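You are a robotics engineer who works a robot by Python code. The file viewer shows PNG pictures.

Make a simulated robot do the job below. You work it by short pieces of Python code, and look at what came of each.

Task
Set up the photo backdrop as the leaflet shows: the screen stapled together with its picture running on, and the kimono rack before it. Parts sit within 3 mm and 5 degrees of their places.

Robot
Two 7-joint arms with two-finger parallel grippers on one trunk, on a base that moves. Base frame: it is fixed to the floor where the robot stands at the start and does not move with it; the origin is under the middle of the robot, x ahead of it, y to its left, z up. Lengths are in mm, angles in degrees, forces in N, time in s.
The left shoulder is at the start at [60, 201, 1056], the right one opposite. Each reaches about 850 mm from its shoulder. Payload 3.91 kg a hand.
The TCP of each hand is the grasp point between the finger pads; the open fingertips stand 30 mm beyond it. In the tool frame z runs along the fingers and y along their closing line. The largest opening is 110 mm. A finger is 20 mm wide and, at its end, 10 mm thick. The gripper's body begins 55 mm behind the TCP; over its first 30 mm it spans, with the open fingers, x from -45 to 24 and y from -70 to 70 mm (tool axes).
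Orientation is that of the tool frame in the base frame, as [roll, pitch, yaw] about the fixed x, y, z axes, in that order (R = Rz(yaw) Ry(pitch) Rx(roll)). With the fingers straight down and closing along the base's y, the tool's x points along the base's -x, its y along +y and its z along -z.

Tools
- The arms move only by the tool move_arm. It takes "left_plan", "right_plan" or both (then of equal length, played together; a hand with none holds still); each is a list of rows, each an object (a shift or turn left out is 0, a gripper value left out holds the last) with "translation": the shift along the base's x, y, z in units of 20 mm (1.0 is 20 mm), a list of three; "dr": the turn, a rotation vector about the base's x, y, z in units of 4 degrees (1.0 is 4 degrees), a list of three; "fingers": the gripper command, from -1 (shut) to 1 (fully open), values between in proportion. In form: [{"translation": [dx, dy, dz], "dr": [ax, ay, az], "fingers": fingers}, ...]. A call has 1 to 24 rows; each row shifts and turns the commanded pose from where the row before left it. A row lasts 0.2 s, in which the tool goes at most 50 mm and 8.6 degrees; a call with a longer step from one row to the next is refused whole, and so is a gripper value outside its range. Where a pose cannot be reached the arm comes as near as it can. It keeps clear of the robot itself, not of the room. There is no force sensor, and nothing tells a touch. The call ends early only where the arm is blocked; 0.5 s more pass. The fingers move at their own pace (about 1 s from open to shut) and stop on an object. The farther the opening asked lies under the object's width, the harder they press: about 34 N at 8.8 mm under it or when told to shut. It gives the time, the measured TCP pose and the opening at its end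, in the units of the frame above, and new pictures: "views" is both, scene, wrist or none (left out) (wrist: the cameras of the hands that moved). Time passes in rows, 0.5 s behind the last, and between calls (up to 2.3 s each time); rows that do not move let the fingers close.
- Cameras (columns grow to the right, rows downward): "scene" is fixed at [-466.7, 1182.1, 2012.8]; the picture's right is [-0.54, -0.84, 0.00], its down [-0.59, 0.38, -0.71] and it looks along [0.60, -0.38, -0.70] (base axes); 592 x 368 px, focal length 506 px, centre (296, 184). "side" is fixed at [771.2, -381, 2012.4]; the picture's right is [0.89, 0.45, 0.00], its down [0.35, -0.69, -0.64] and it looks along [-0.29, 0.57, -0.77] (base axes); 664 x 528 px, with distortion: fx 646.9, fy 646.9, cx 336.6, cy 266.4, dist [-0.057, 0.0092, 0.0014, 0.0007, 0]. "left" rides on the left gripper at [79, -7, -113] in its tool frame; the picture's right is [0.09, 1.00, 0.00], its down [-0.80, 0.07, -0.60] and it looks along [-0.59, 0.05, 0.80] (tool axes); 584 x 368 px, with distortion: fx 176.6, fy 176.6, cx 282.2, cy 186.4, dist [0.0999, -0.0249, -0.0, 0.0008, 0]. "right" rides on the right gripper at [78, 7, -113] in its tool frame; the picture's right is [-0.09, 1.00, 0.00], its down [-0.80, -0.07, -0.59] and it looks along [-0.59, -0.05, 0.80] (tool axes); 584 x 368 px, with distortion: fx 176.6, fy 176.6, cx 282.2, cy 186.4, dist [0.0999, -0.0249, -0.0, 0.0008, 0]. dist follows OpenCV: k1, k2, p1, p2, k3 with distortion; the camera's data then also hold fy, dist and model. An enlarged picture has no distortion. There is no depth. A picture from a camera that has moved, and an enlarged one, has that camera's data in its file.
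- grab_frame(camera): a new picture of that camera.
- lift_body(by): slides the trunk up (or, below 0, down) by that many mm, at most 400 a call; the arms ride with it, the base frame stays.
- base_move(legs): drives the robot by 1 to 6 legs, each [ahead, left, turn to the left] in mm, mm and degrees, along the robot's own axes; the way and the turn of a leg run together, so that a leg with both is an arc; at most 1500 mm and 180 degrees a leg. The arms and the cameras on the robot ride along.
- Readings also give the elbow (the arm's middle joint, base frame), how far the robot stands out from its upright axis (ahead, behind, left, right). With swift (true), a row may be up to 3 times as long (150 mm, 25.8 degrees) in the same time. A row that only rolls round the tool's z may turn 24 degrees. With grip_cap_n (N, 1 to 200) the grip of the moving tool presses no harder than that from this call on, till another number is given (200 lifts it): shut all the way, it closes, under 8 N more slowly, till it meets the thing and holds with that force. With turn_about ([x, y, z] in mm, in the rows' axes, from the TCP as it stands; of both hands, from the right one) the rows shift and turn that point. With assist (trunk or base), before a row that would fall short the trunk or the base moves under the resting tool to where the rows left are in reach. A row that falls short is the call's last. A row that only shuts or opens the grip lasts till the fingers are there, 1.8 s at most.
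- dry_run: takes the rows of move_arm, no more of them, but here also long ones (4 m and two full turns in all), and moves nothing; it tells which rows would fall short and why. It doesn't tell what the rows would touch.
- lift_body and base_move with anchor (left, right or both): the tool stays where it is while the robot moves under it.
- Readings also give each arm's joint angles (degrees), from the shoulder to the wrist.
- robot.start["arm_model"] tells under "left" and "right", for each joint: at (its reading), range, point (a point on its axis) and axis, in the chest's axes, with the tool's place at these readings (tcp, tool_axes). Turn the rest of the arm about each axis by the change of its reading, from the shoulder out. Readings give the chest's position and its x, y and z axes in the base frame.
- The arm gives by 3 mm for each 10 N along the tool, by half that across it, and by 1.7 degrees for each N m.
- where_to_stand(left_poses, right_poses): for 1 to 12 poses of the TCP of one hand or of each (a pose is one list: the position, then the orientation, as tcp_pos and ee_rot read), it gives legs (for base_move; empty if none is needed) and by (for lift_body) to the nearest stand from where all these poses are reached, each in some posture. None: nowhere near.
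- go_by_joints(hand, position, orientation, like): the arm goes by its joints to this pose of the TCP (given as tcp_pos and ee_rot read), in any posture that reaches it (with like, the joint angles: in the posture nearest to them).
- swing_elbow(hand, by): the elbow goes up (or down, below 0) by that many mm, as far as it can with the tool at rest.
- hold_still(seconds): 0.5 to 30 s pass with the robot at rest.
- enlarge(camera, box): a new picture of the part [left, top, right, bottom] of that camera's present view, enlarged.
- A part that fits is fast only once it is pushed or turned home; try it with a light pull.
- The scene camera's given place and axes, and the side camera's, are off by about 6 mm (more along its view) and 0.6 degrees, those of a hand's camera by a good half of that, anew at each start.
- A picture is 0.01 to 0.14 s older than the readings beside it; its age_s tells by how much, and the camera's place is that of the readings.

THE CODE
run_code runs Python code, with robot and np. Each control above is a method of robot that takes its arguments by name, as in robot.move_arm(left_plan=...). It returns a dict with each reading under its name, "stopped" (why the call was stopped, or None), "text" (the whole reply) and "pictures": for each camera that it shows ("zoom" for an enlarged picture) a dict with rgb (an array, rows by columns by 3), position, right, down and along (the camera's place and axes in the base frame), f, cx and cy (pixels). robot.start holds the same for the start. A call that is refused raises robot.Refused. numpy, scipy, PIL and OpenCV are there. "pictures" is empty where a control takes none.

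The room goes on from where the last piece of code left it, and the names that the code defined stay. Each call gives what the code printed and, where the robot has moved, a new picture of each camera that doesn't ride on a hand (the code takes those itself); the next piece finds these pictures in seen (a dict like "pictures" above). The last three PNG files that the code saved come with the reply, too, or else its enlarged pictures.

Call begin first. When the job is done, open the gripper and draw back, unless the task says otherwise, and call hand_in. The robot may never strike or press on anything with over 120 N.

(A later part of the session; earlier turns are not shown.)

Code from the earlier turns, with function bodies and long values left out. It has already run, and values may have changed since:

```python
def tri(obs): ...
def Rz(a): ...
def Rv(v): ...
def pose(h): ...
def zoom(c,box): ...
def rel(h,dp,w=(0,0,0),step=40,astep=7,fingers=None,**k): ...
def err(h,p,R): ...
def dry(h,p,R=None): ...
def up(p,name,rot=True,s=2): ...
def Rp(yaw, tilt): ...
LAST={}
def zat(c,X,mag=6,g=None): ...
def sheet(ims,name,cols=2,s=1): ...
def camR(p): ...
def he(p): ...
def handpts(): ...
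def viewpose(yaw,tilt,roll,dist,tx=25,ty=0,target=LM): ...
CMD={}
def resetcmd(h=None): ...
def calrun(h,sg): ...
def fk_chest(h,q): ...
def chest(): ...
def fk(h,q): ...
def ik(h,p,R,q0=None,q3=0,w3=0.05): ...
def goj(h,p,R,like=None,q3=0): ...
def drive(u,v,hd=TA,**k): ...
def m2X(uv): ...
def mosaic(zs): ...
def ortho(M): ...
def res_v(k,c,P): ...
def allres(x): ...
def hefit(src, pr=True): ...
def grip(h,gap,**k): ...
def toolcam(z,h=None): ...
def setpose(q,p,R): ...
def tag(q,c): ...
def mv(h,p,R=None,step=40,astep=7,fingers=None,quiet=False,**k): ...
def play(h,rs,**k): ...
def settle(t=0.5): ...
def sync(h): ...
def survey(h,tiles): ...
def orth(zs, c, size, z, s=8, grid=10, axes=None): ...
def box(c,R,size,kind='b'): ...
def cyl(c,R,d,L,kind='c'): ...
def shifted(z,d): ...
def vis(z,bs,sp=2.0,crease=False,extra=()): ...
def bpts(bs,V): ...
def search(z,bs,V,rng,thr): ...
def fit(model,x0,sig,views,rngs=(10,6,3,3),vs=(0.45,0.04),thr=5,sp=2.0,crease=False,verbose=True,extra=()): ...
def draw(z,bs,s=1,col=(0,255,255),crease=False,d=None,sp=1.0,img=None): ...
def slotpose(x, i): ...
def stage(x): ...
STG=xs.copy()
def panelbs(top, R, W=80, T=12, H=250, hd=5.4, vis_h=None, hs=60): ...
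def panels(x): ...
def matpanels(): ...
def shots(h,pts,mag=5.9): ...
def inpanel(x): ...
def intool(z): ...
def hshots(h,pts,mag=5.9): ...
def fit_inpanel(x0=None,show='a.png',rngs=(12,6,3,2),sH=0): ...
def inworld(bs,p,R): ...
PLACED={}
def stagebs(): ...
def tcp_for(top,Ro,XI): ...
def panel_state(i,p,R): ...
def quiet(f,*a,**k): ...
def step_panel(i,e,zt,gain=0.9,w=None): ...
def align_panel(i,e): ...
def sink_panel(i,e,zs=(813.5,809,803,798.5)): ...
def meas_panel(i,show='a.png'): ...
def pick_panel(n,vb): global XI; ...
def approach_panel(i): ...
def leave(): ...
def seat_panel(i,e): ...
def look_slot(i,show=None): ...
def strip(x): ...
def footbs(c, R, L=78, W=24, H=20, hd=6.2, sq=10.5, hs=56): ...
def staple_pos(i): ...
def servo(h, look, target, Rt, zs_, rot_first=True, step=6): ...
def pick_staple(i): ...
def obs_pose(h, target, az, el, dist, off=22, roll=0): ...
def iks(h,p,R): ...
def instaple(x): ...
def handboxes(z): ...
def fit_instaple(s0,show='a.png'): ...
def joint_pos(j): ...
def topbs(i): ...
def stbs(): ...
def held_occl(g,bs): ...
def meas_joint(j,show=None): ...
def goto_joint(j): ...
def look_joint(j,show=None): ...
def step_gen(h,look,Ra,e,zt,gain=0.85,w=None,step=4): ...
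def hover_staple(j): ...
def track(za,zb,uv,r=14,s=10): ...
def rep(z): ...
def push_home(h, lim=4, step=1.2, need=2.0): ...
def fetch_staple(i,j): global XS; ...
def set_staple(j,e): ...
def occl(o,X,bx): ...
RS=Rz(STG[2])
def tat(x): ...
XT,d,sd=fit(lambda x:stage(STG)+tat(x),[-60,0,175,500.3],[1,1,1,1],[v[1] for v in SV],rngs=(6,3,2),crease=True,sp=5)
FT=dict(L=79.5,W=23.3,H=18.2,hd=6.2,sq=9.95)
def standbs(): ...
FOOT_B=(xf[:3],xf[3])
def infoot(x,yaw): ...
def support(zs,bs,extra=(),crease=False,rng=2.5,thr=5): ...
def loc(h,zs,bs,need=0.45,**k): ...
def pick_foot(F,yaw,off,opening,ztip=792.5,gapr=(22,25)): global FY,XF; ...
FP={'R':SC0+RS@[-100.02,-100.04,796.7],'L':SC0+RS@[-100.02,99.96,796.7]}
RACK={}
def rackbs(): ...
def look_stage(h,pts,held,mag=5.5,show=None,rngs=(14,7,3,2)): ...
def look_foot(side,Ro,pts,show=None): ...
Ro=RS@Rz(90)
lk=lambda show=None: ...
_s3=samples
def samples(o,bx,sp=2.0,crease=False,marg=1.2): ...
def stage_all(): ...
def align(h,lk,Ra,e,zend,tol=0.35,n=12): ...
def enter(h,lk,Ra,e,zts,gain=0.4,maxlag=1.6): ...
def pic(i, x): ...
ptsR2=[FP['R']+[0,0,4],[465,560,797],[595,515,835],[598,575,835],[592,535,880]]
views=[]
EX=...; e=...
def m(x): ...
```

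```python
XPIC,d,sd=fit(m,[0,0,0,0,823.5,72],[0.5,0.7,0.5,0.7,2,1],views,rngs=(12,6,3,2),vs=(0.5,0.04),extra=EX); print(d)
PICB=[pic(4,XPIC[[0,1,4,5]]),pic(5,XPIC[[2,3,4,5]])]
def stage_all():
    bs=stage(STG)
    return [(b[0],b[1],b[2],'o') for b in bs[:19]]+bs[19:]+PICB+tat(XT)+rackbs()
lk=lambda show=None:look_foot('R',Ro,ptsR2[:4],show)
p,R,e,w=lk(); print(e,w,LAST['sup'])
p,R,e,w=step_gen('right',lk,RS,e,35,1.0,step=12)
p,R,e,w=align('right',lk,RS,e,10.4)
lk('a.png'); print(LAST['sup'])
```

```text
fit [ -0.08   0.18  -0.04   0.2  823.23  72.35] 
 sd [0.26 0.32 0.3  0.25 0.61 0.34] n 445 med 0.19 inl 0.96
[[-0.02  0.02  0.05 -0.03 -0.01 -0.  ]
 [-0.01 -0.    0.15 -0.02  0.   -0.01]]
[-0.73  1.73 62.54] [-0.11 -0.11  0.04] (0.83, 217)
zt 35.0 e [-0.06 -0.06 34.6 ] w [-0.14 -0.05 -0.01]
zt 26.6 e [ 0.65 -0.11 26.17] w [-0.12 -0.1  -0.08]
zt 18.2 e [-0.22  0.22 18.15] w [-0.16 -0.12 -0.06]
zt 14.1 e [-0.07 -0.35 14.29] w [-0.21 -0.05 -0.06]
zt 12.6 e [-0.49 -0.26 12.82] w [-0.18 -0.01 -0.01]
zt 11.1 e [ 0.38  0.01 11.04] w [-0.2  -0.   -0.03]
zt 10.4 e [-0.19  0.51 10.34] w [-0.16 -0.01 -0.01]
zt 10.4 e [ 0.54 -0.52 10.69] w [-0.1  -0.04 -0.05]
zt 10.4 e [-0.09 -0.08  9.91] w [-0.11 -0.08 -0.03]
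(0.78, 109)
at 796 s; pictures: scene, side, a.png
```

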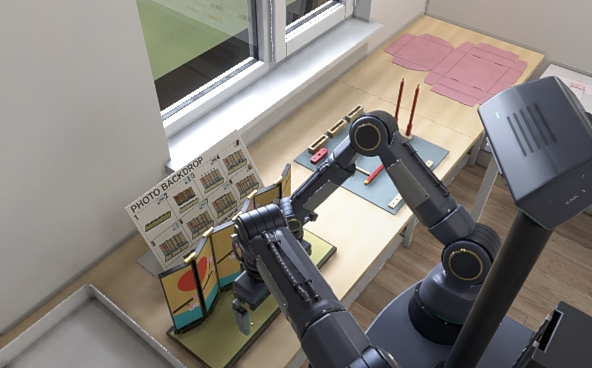

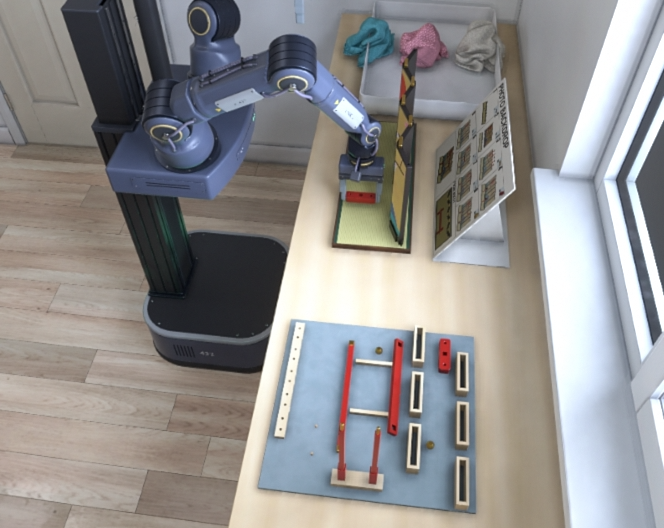

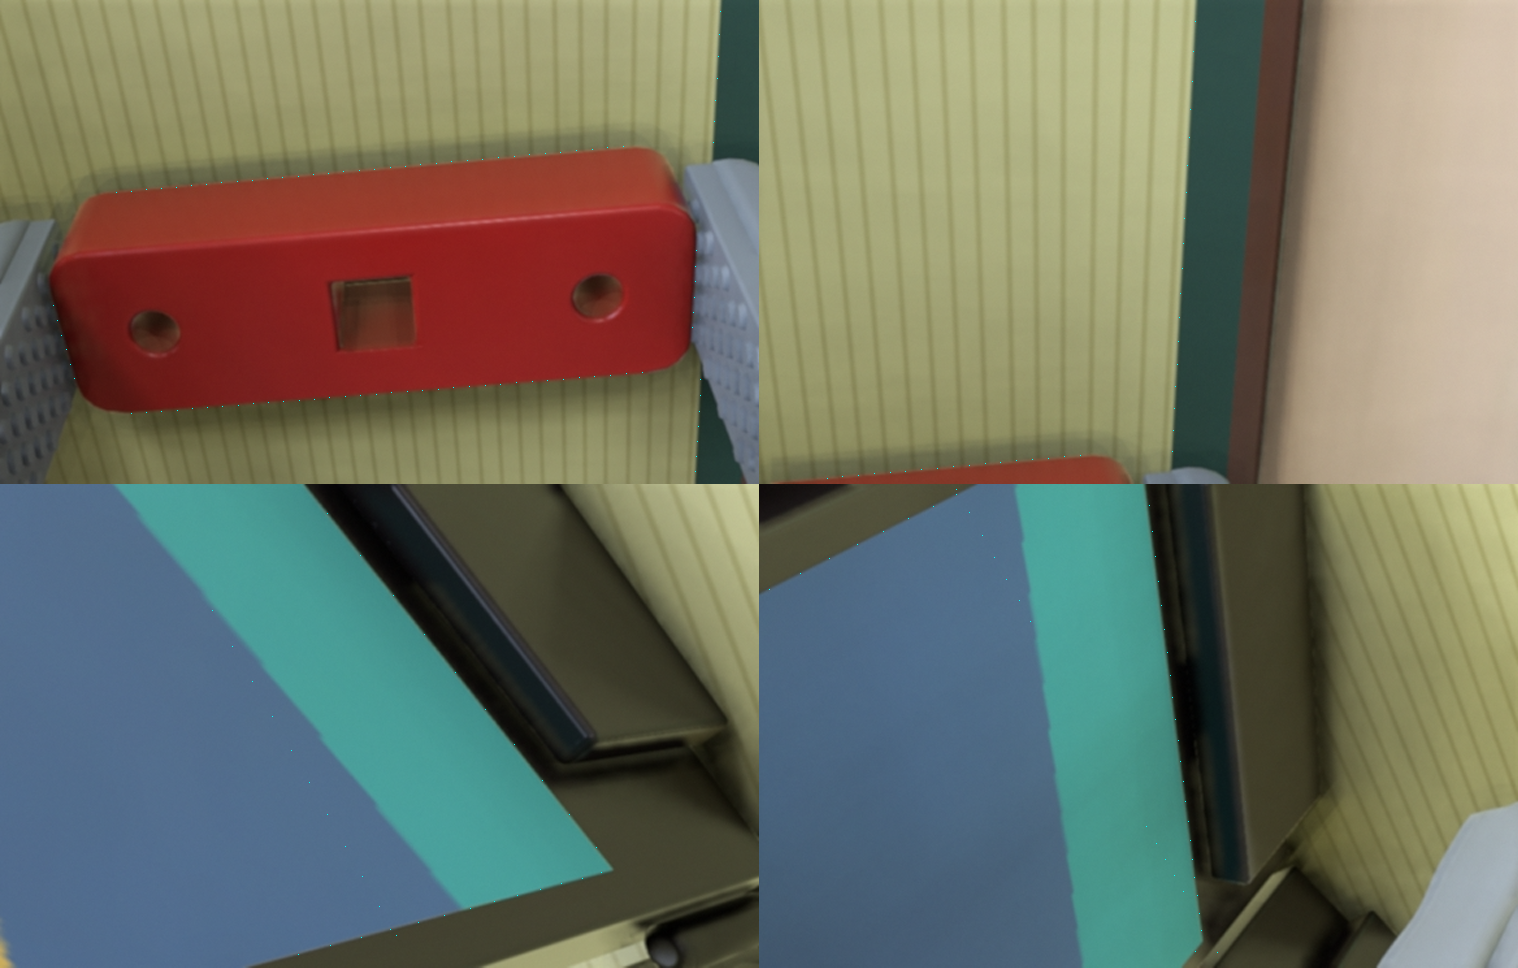

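```python
def stage_all():
    bs=stage(STG)
    return [(b[0],b[1],b[2],'o') for b in bs[:19]]+bs[19:]+PICB+[(b[0],b[1],b[2]-[0.5,0,0],'o') for b in [topbs(i)[0] for i in range(6)]]+tat(XT)+rackbs()
p,R,e,w=lk(); print(e,w,LAST['sup'])
p,R,e,w=enter('right',lk,RS,e,(7,4.5,2))
push_home('right'); p,R,e,w=lk('a.png'); print(e,w)
up(zat('side',FP['R'],5.9),'b.png')
```

```text
[-0.03 -0.09  9.95] [-0.11 -0.09 -0.03] (1.0, 85)
zt 7.0 e [-0.02 -0.53  7.1 ] w [-0.22 -0.07 -0.02]
zt 4.5 e [-0.51 -0.    4.38] w [-0.2  -0.13 -0.03]
zt 2.0 e [0.37 0.15 2.63] w [-0.18 -0.07  0.01]
  push 1.2 lag -1.1
  push 2.4 lag -0.5
  push 3.6 lag 0.7
  push 4.8 lag 1.8
  push 6.0 lag 3.0
[-0.01  0.05 -0.4 ] [-0.12  0.06  0.01]
at 805 s; pictures: scene, side, a.png, b.png
```

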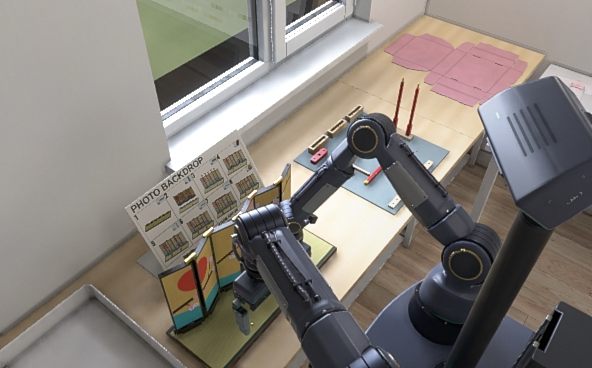

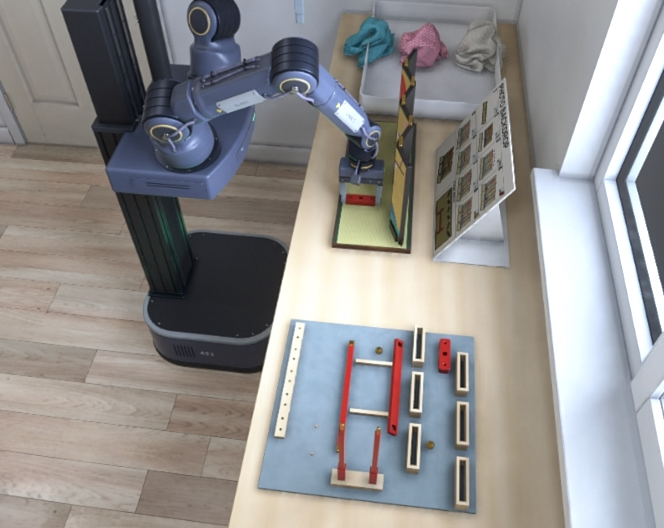

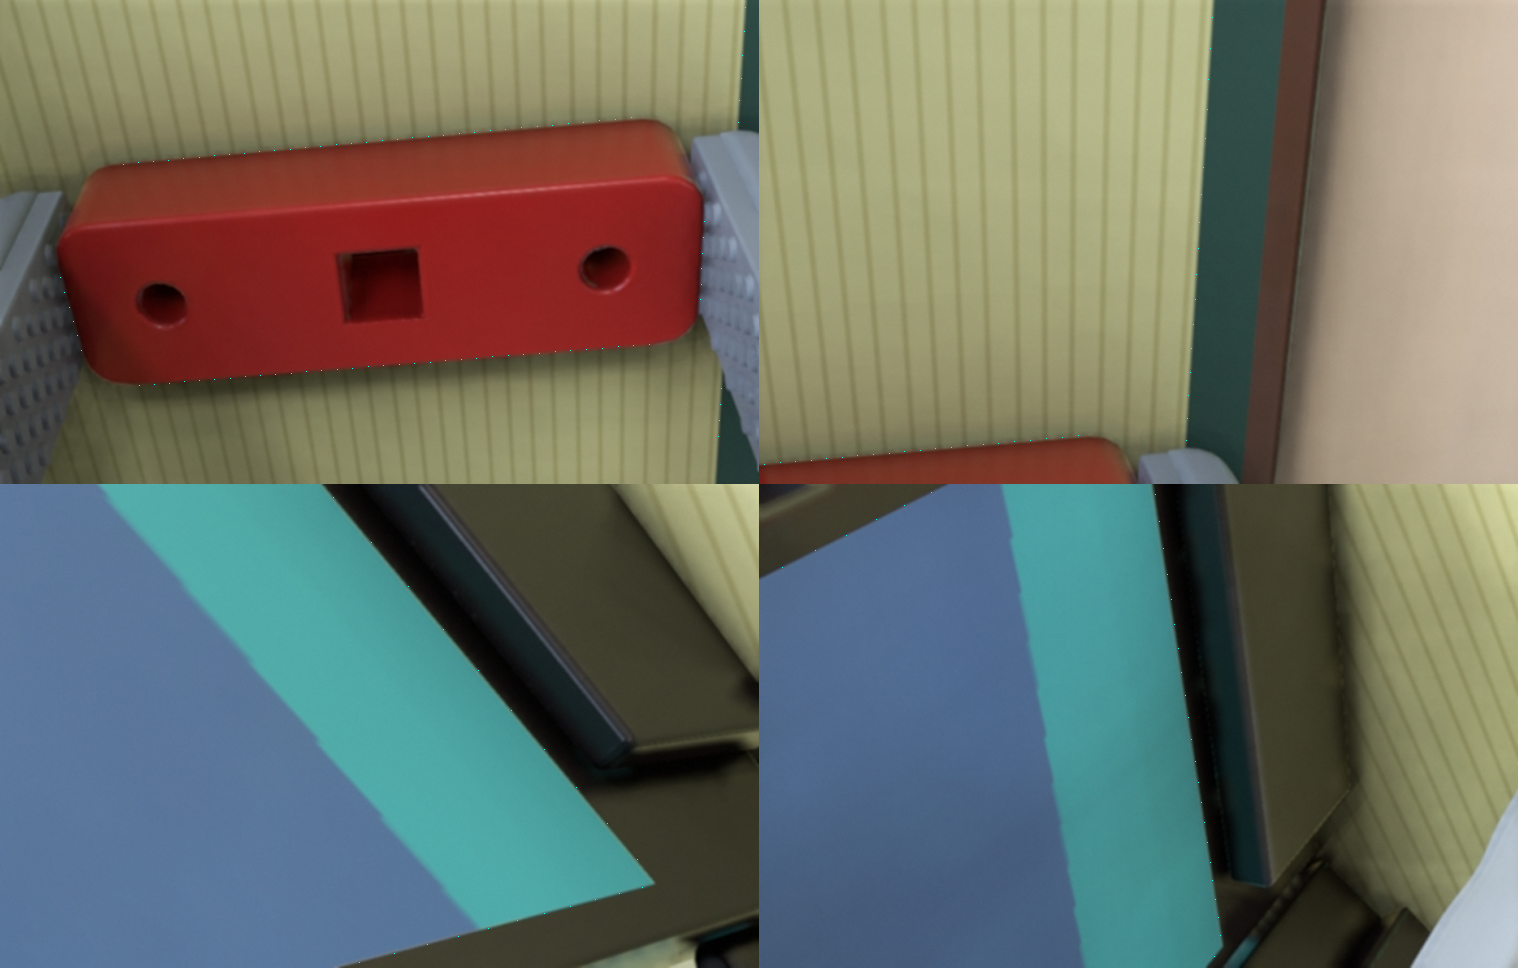

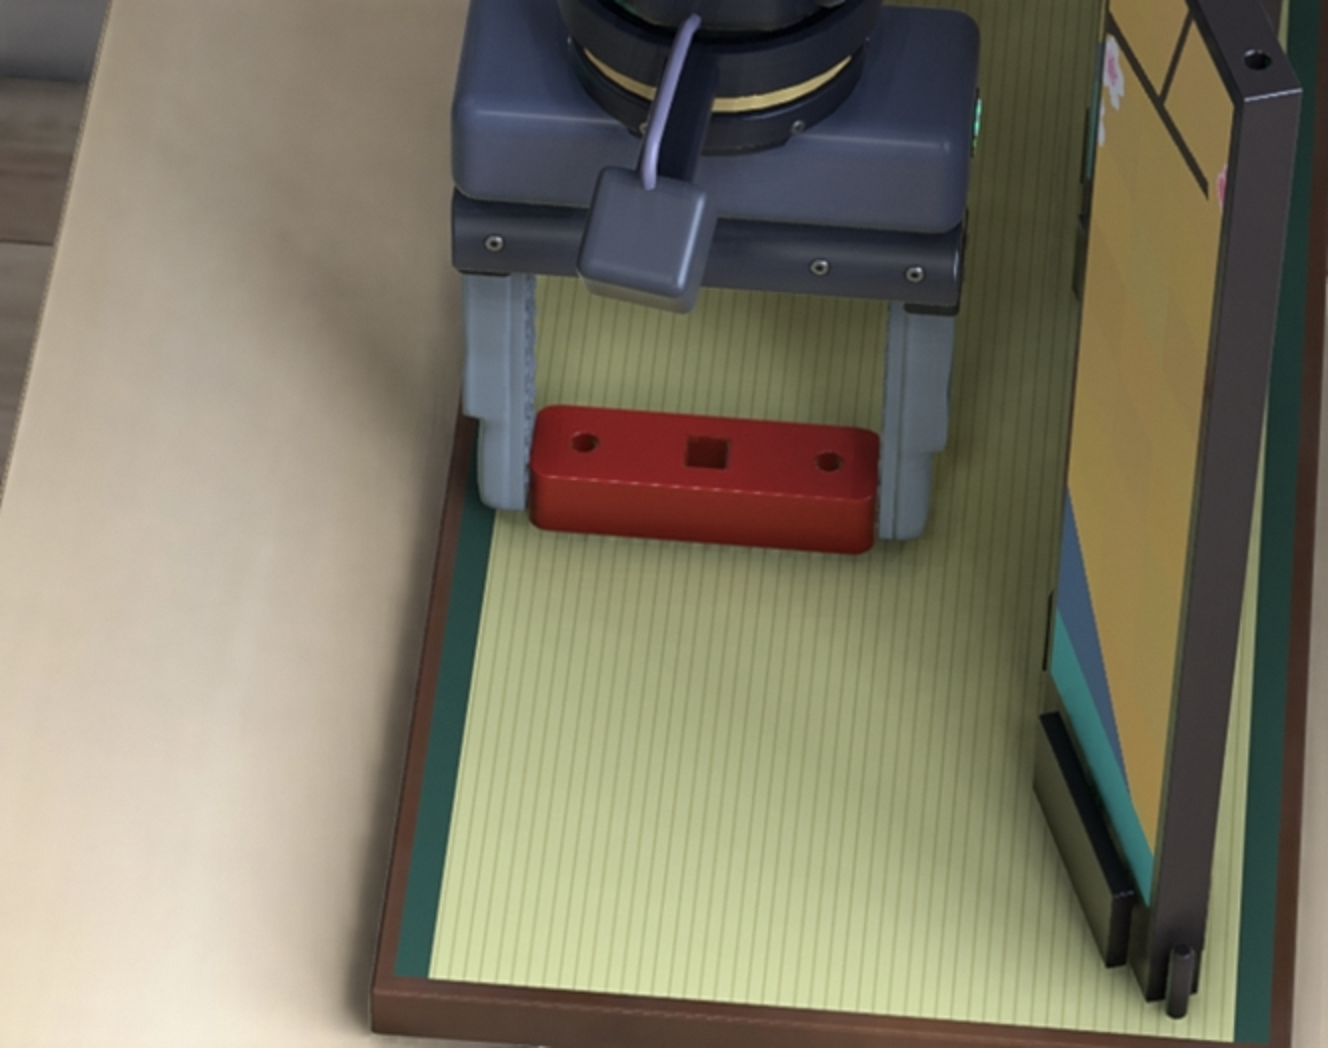

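```python
FOOTP={}
def meas_foot(side,pts):
    RACK.pop(side,None); settle(); g,zs=shots('right',pts,5.5); sb=stage_all()
    def m(x): return sb+footbs(FP[side]+RS@[x[0],x[1],18.2+x[2]],RS@Rz(90+x[3]),**FT)
    x,d,sd=fit(m,[0,0,0,0],[0.6,0.6,0.3,1],[zs],rngs=(12,6,3,2),vs=(1.0,0.04))
    FOOTP[side]=(FP[side]+RS@[x[0],x[1],18.2+x[2]],RS@Rz(90+x[3])); RACK[side]=footbs(*FOOTP[side],**FT)
    return zs
CMD['right']=[p,R]; grip('right',92); rel('right',[0,0,45],step=12)
zs=meas_foot('R',[FP['R']+[0,0,10]]+ptsR2[1:4])
mv('right',[460,598,960],Rp(90,0),quiet=True); mv('right',[460,560,960],Rp(0,0),quiet=True)
drive(100,330); sync('right'); sync('left')
pick_foot(FOOT_B,0,0,94,gapr=(77,82))
```

```text
fit [ 0.09  0.07 -0.18 -0.37] 
 sd [0.1  0.13 0.24 0.13] n 289 med 0.22 inl 0.96
base (array([100.6 , 335.74]), 20.1)
  e [ 0.04 -0.19 -0.69] [ 0.13 -0.05  0.06]
  e [-0.27 -0.36  0.18] [ 0.11 -0.11  0.05]
  e [0.21 0.1  0.32] [ 0.15 -0.1   0.11]
gap 79.6
fit [ 0.11  0.11 16.8  -0.16 -0.66 -0.25] 
 sd [0.16 0.08 0.23 0.45 0.37 0.25] n 242 med 0.44 inl 0.84
at 827 s; pictures: scene, side, a.png
```

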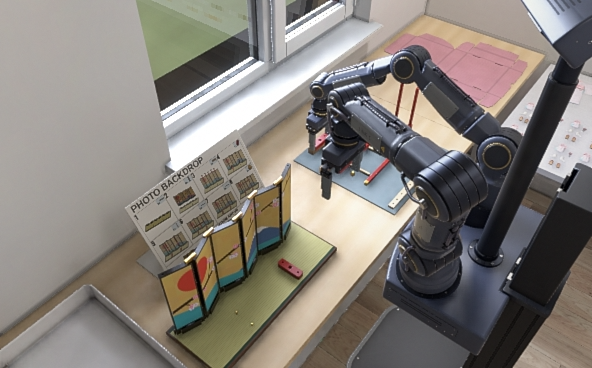

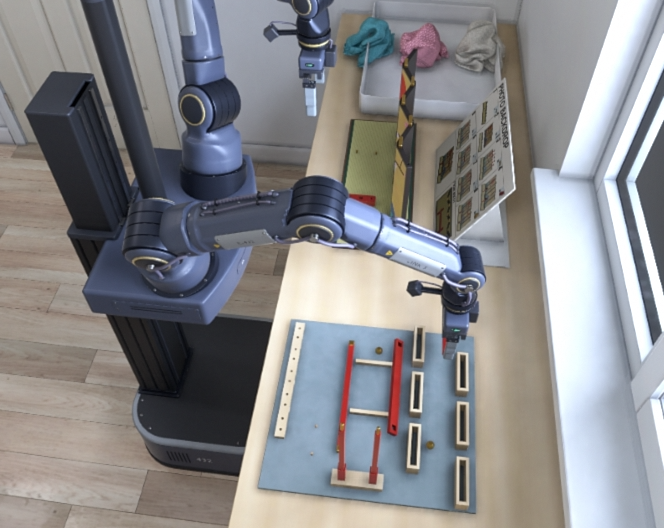

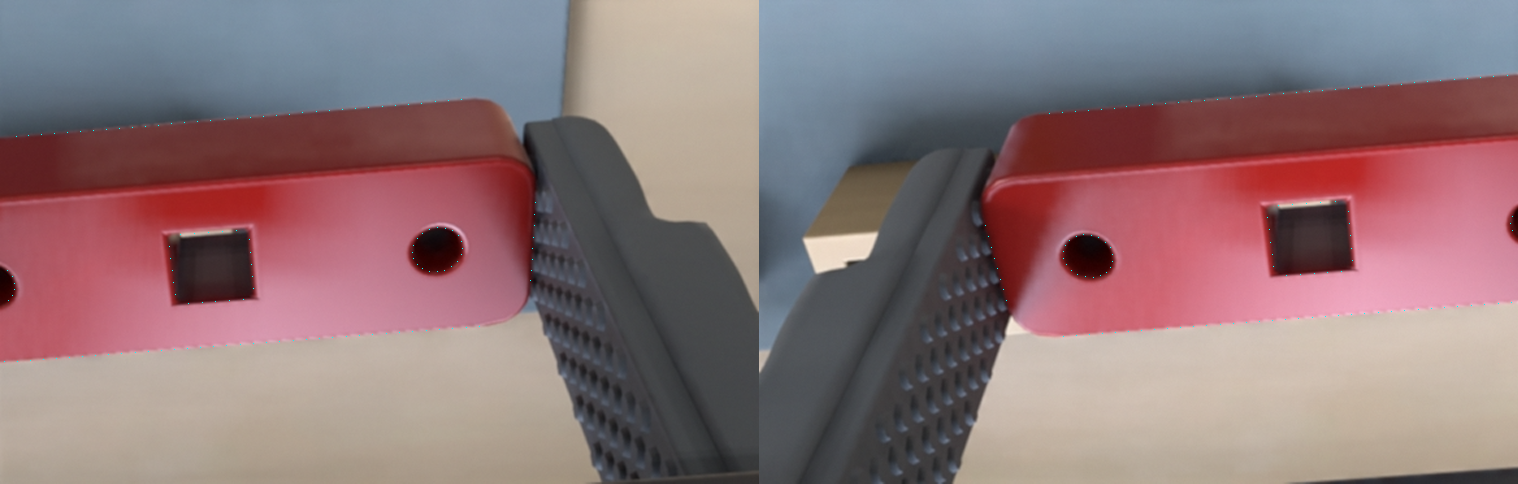

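```python
mv('right',[620,150,960],Rp(30,0),quiet=True); mv('right',[470,200,960],Rp(90,0),quiet=True); settle()
Ri=Rp(0,0).T; g,zs=hshots('right',[XF[:3]+Ri@[0,22,-4],XF[:3]+Ri@[0,-22,-4]],5.5)
XF,d,sd=fit(lambda x:infoot(x,0),np.r_[XF[:3],0,0,0],[1,0.4,0.7,0.3,0.2,0.5],[[intool(z) for z in zs]],rngs=(5,3,2),vs=None,sp=1.5)
drive(20,890); sync('right'); sync('left')
Ri=Rp(FY,0).T@Rv(XF[3:6]); Rt=Ro@Ri.T
mv('right',FP['L']+[0,0,18.2+65]-Rt@XF[:3],Rt,step=25)
ptsL=[FP['L']+[0,0,4],[463,760,797],[595,705,835],[605,770,835]]
def m(x): return stage(STG)[19:]+tat(XT)+[pic(2,[x[0],x[1],x[4],x[5]]),pic(3,[x[2],x[3],x[4],x[5]]),pic(1,[x[6],x[7],x[4],x[5]])]
views=[]
for k in range(2):
    settle(); g,zs=shots('right',ptsL,5.5); views.append(zs)
    if k==0: rel('right',[0,0,-25],step=12)
EX=held_occl(views[0][0],infoot(XF,FY)[:2])+held_occl(views[1][0],infoot(XF,FY)[:2])+[(b[0],b[1],b[2]-[0.9,0,0],'o') for b in [topbs(i)[0] for i in range(6)]]
XP2,d,sd=fit(m,[0,0,0,0,823.23,72.35,0,0],[0.5,0.7,0.5,0.7,0.3,0.1,0.5,0.7],views,rngs=(14,7,3,2),vs=(0.7,0.04),extra=EX); print(d)
PICB=PICB[:2]+m(XP2)[-3:]
lk=lambda show=None:look_foot('L',Ro,ptsL,show)
p,R,e,w=lk('a.png'); print(e,w,LAST['sup'])
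```

```text
fit [-0.3  -0.07 17.54  0.1  -0.09 -0.1 ] 
 sd [0.13 0.06 0.22 0.26 0.18 0.16] n 253 med 0.25 inl 0.85
base (array([ 20.07, 889.59]), 19.2)
right at [503.4  796.57 898.2 ] err [ 0.06 -0.23  0.76] [ 0.29  0.1  -0.45] q [ -8.  54.   7.  96. -39.  42. -47.]
fit [  0.35   0.24   0.01   0.02 823.09  72.3   -0.31   0.33] 
 sd [0.14 0.12 0.44 0.36 0.23 0.08 0.19 0.14] n 341 med 0.14 inl 0.98
[[-0.21  1.1   0.39 -0.   -0.01  0.02]
 [-0.84  0.47  0.28  0.01  0.    0.  ]]
[-0.35  0.51 40.46] [ 0.18  0.1  -0.33] (0.96, 162)
at 839 s; pictures: scene, side, a.png
```

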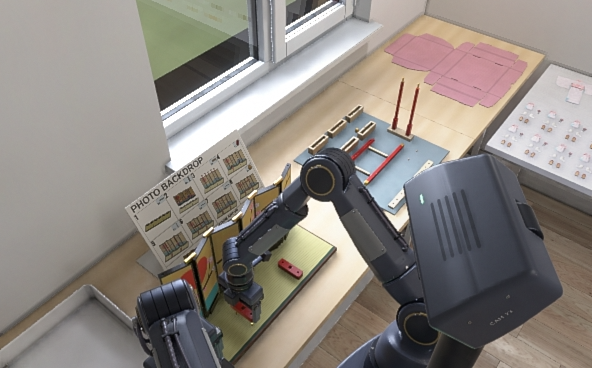

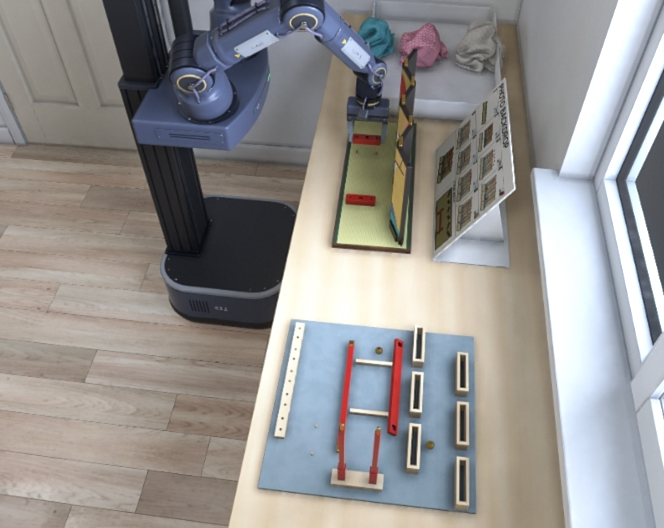

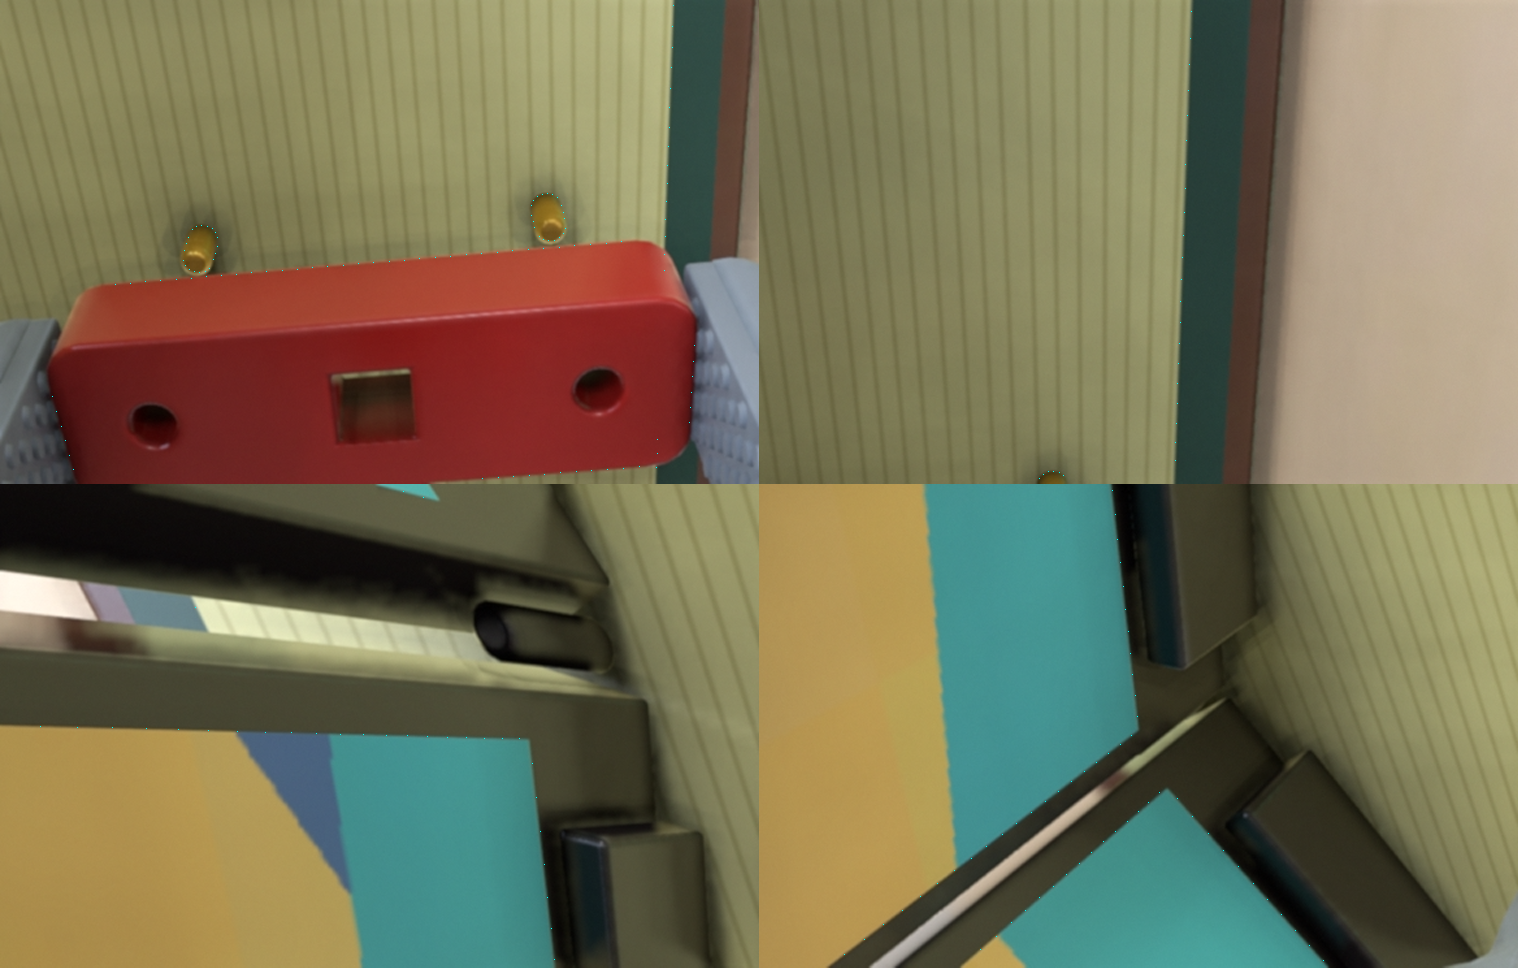

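```python
p,R,e,w=step_gen('right',lk,RS,e,30,1.0,w=-0.55*w,step=8)
p,R,e,w=align('right',lk,RS,e,10.2)
p,R,e,w=enter('right',lk,RS,e,(7,4.5,2))
push_home('right'); p,R,e,w=lk(); print(e,w)
if e[2]>1.2: raise RuntimeError('not home')
CMD['right']=[p,R]; grip('right',92); rel('right',[0,0,45],step=12)
zs=meas_foot('L',[FP['L']+[0,0,10]]+ptsL[1:4])
sheet([zs[0],zat('side',(FP['L']+FP['R'])/2,5)],'a.png')
```

```text
zt 30.0 e [ 0.51  0.06 30.01] w [-0.25 -0.16  0.17]
zt 22.0 e [-0.1   0.03 22.08] w [-0.22 -0.17  0.23]
zt 18.1 e [-0.04  0.28 17.99] w [-0.29 -0.19  0.19]
zt 14.0 e [ 0.09 -0.22 14.04] w [-0.29 -0.18  0.17]
zt 12.3 e [-0.49  0.21 12.53] w [-0.29 -0.23  0.14]
zt 10.8 e [ 0.19 -0.88 10.8 ] w [-0.26 -0.23  0.15]
zt 10.2 e [ 0.47  0.31 10.07] w [-0.25 -0.22  0.12]
zt 10.2 e [ 0.48  0.29 10.1 ] w [-0.25 -0.22  0.12]
zt 10.2 e [ 0.47  0.28 10.09] w [-0.25 -0.22  0.12]
zt 10.2 e [-0.32  0.02 10.37] w [-0.29 -0.24  0.1 ]
zt 7.0 e [-0.24 -0.26  7.37] w [-0.26 -0.19  0.17]
zt 4.5 e [-0.14 -0.29  4.74] w [-0.21 -0.17  0.2 ]
zt 2.0 e [-0.12 -0.19  1.18] w [-0.25 -0.2   0.13]
  push 1.2 lag 1.2
  push 2.4 lag 0.2
  push 3.6 lag 1.3
  push 4.8 lag 2.3
[-0.27 -0.01 -1.08] [-0.16 -0.    0.16]
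fit [-0.34 -0.64 -0.24  0.03] 
 sd [0.09 0.13 0.24 0.12] n 305 med 0.14 inl 0.98
at 860 s; pictures: scene, side, a.png
```

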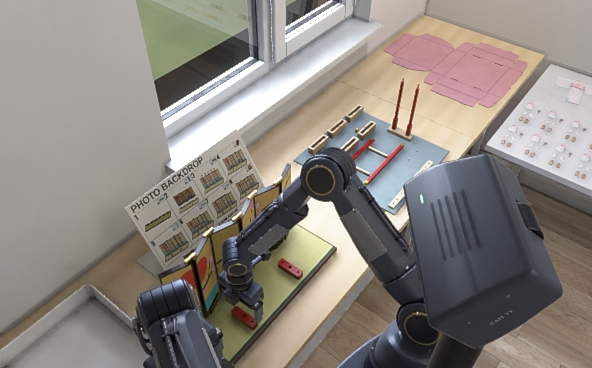

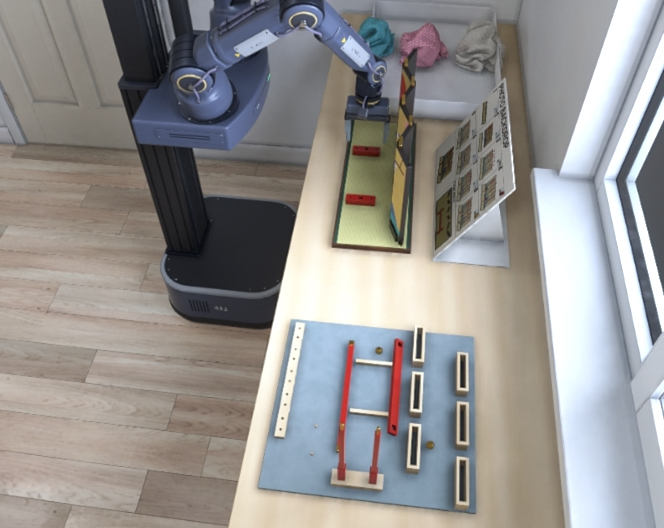

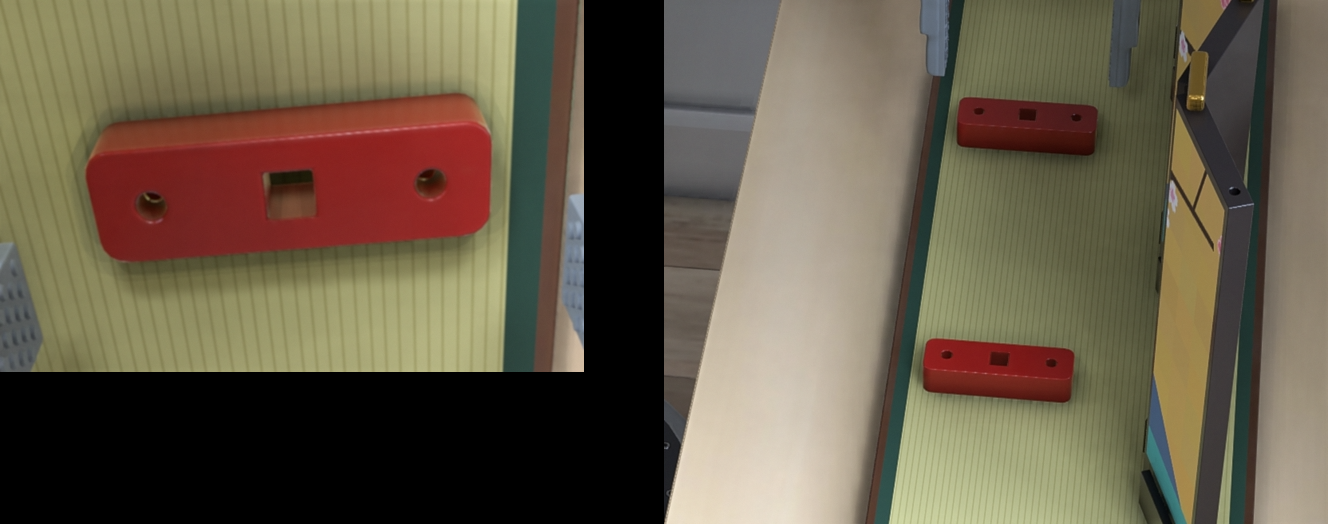

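```python
mv('right',[460,797,980],Rp(90,0),quiet=True); mv('right',[450,740,1120],Rp(0,0),quiet=True)
drive(50,50); sync('right'); sync('left')
QV=[]
def postshots():
    settle(); return shots('right',[[u,-155,z] for u in(543,603) for z in(825,920,1010)],5.5)
for p,yaw,tl in (([510,-130,1090],0,0),([470,-100,1010],-15,15),([560,-90,1090],-60,0),([570,-170,1100],60,0)):
    mv('right',p,Rp(yaw,tl)); QV.append(postshots())
sheet([QV[1][1][j] for j in(0,2)]+[QV[2][1][j] for j in(0,2)]+[QV[0][1][j] for j in(0,2)],'a.png',2,1.3)
```

```text
base (array([54.53, 54.22]), 19.5)
right at [ 508.51 -130.28 1090.8 ] err [-1.49 -0.28  0.8 ] [ 0.4  0.1 -0.1] q [-16.  24.  -7.  98. -19.  63.  18.]
right at [ 469.74  -99.67 1009.5 ] err [-0.26  0.33 -0.5 ] [ 0.19 -0.05 -0.35] q [-31.  25. -18. 122. -38.  31.  60.]
right at [ 558.07  -90.32 1090.7 ] err [-1.93 -0.32  0.7 ] [ 0.1  -0.17 -0.1 ] q [-26.  34. -18.  86. -11.  66.  75.]
right at [ 570.57 -171.17 1102.5 ] err [ 0.57 -1.17  2.5 ] [0.05 0.09 0.  ] q [ -2.  30.   5.  83. -24.  71. -46.]
at 880 s; pictures: scene, side, a.png
```

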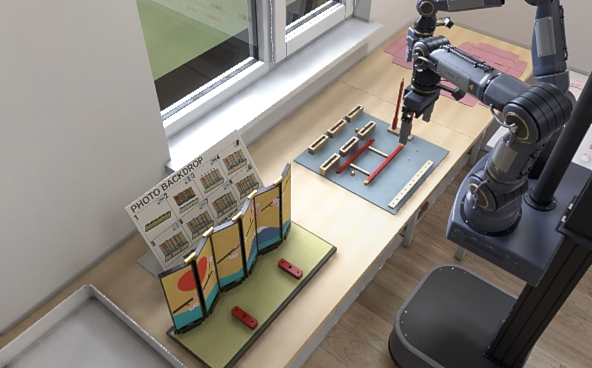

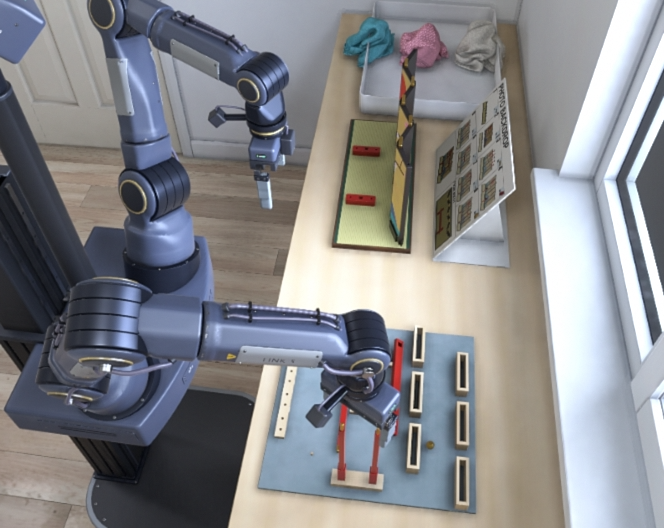

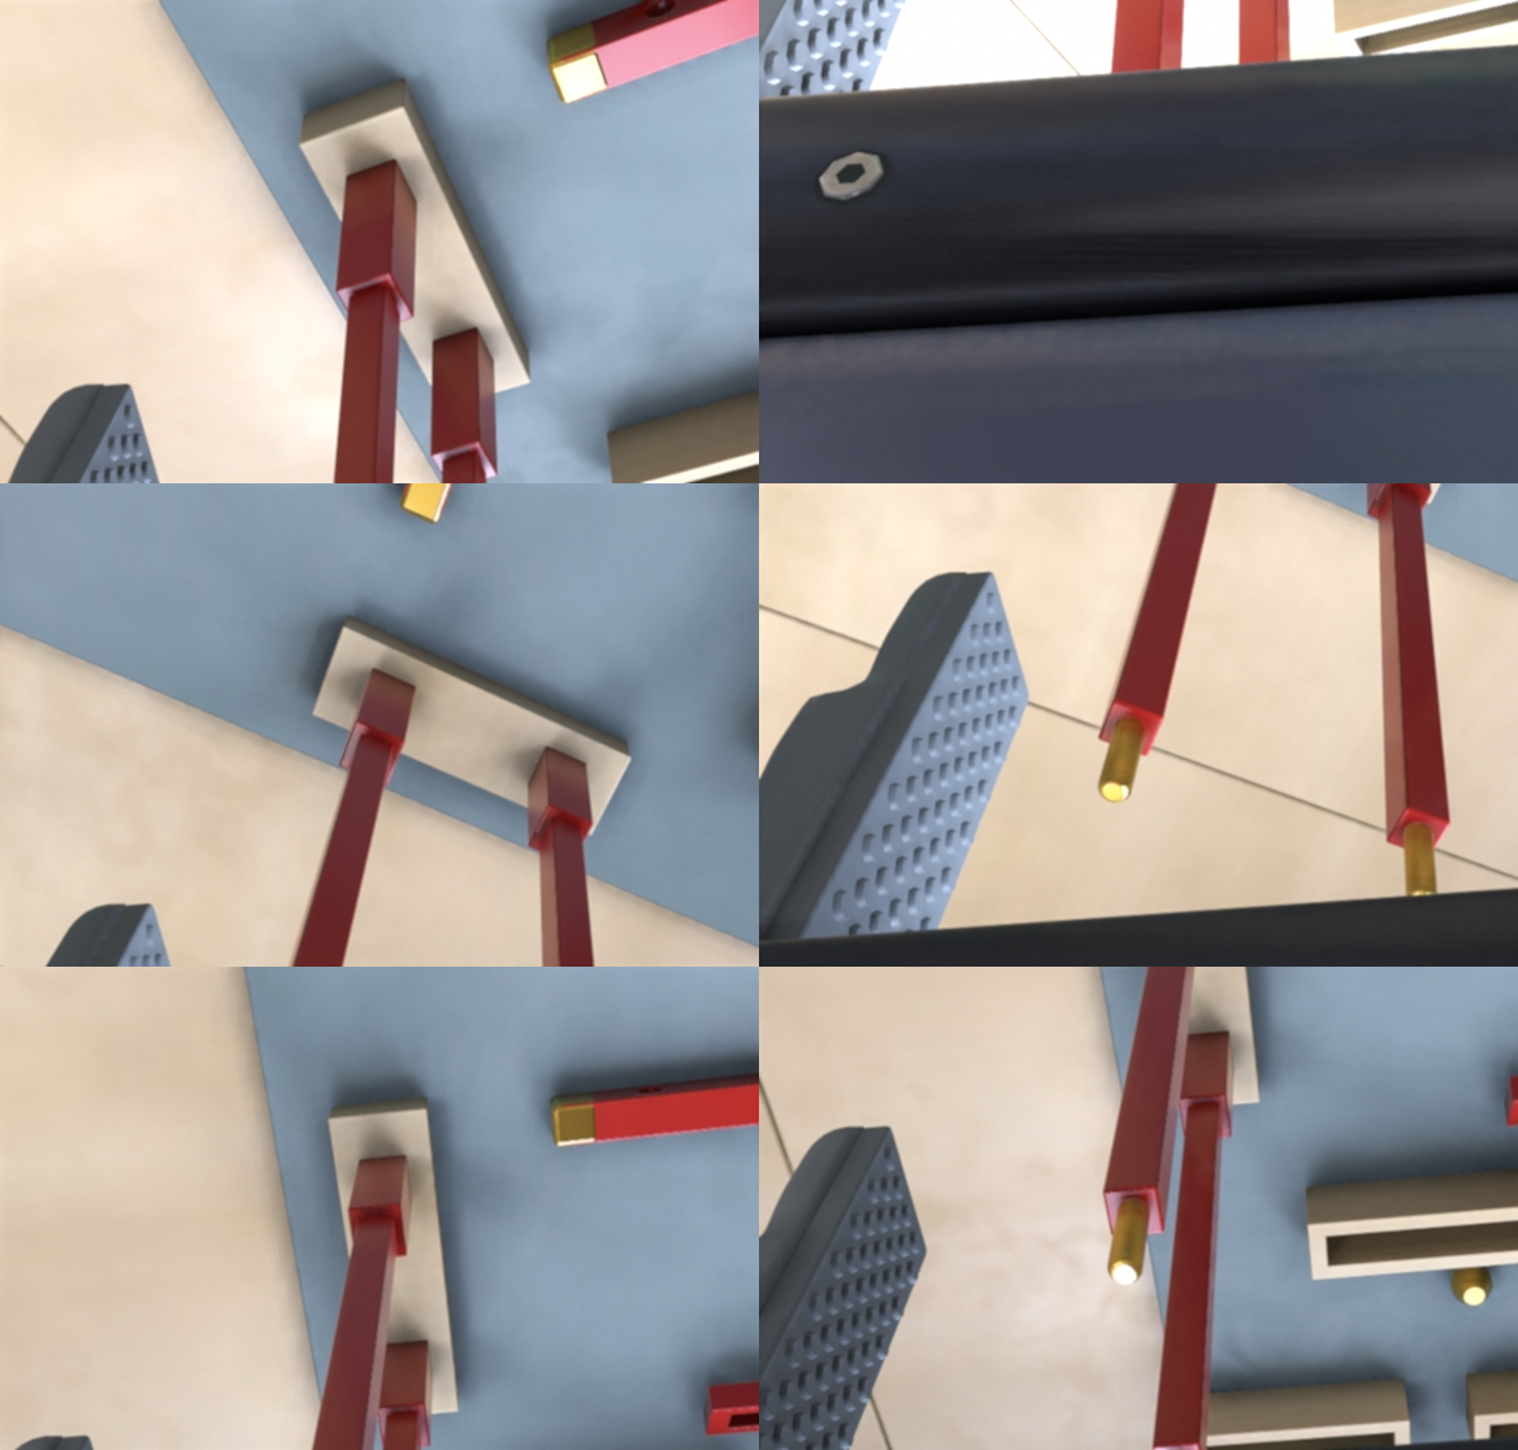

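```python
print('tip',*tri([(QV[2][1][2],273,236),(QV[0][1][2],281.5,235.4)]))
print('shoulder',*tri([(QV[2][1][2],284,187),(QV[0][1][2],288.5,185.4)]))
print('collar top corner',*tri([(QV[1][1][0],388/1.3,275/1.3),(QV[2][1][0],358/1.3,(720-484)/1.3),(QV[0][1][0],401/1.3,(1205-967)/1.3)]))
print('collar bottom corner',*tri([(QV[1][1][0],395/1.3,160/1.3),(QV[2][1][0],374/1.3,(669-484)/1.3),(QV[0][1][0],404/1.3,(1156-967)/1.3)]))
```

```text
tip [ 542.91 -154.73 1032.37] [0.26, 0.26]
shoulder [ 542.37 -154.81 1011.94] [0.05, 0.05]
collar top corner [ 535.82 -147.24  853.05] [0.89, 0.73, 0.33]
collar bottom corner [ 536.11 -147.75  803.02] [0.41, 0.41, 0.43]
at 880 s; pictures: none, as the robot has not moved
```

```python
PD=dict(cw=14,ch=50,sw=10,sh=209,pd=5.6,ph=20,tw=9.4,tl=14)
def postbs(b,R,cw,ch,sw,sh,pd,ph,tw,tl,tenon=False):
    # b: centre of the collar's underside
    z=R[:,2]; bs=[box(b+z*ch/2,R,[cw,cw,ch],'b'),box(b+z*(ch+sh)/2,R,[sw,sw,sh-ch],'b'),cyl(b+z*(sh+ph/2-0.4),R,pd,ph-0.8,'c')]
    if tenon: bs.append(box(b-z*tl/2,R,[tw,tw,tl],'b'))
    return bs
def posts(x):
    pd=dict(PD,cw=x[0],ch=x[1],sw=x[2],sh=x[3],pd=x[4],ph=x[5]); bs=[]
    for k in(0,1):
        y=x[7+5*k:12+5*k]; bs+=postbs(np.r_[y[:2],x[6]],Rv([y[3],y[4],0])@Rz(y[2]),**pd)
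    return bs+[box([x[17],x[18],(788.3+x[6])/2],Rz(0.08),[x[19],x[20],x[6]-788.3],'bt')]
x0=[14,50,10,209,5.6,20,802.8, 542.9,-154.8,0,0,0, 602.9,-154.8,0,0,0, 572.9,-154.8,100,30]
xq,dq,sd=fit(posts,x0,[1,2,1,2,1,1,1, 1,1,1,0.5,0.5, 1,1,1,0.5,0.5, 1,1,2,1],[v[1] for v in QV],rngs=(10,6,3,2),sp=3); print(dq)
sheet([draw(QV[k][1][j],posts(xq),1.3,d=dq[k],sp=2) for k,j in((1,0),(2,2),(0,2),(3,2))],'a.png')
```

```text
fit [  14.26   49.9     9.31  210.46    5.81   19.69  802.55  542.78 -154.92    1.89    0.07   -0.04  602.75 -154.81    0.06    0.08   -0.03  572.8
 -154.81  100.41   30.24] 
 sd [0.05 0.29 0.03 0.45 0.07 0.22 0.64 0.27 0.26 0.26 0.03 0.03 0.32 0.26 0.34 0.03 0.04 0.3  0.26 0.24 0.17] n 4805 med 0.20 inl 0.94
[[ 0.11 -0.2  -0.3  -0.03 -0.01 -0.03]
 [-0.34 -0.07 -0.09  0.02  0.   -0.01]
 [-0.22 -0.21  0.54 -0.02  0.01 -0.01]
 [ 0.52  0.51 -0.1   0.02 -0.02  0.02]]
at 880 s; pictures: a.png
```

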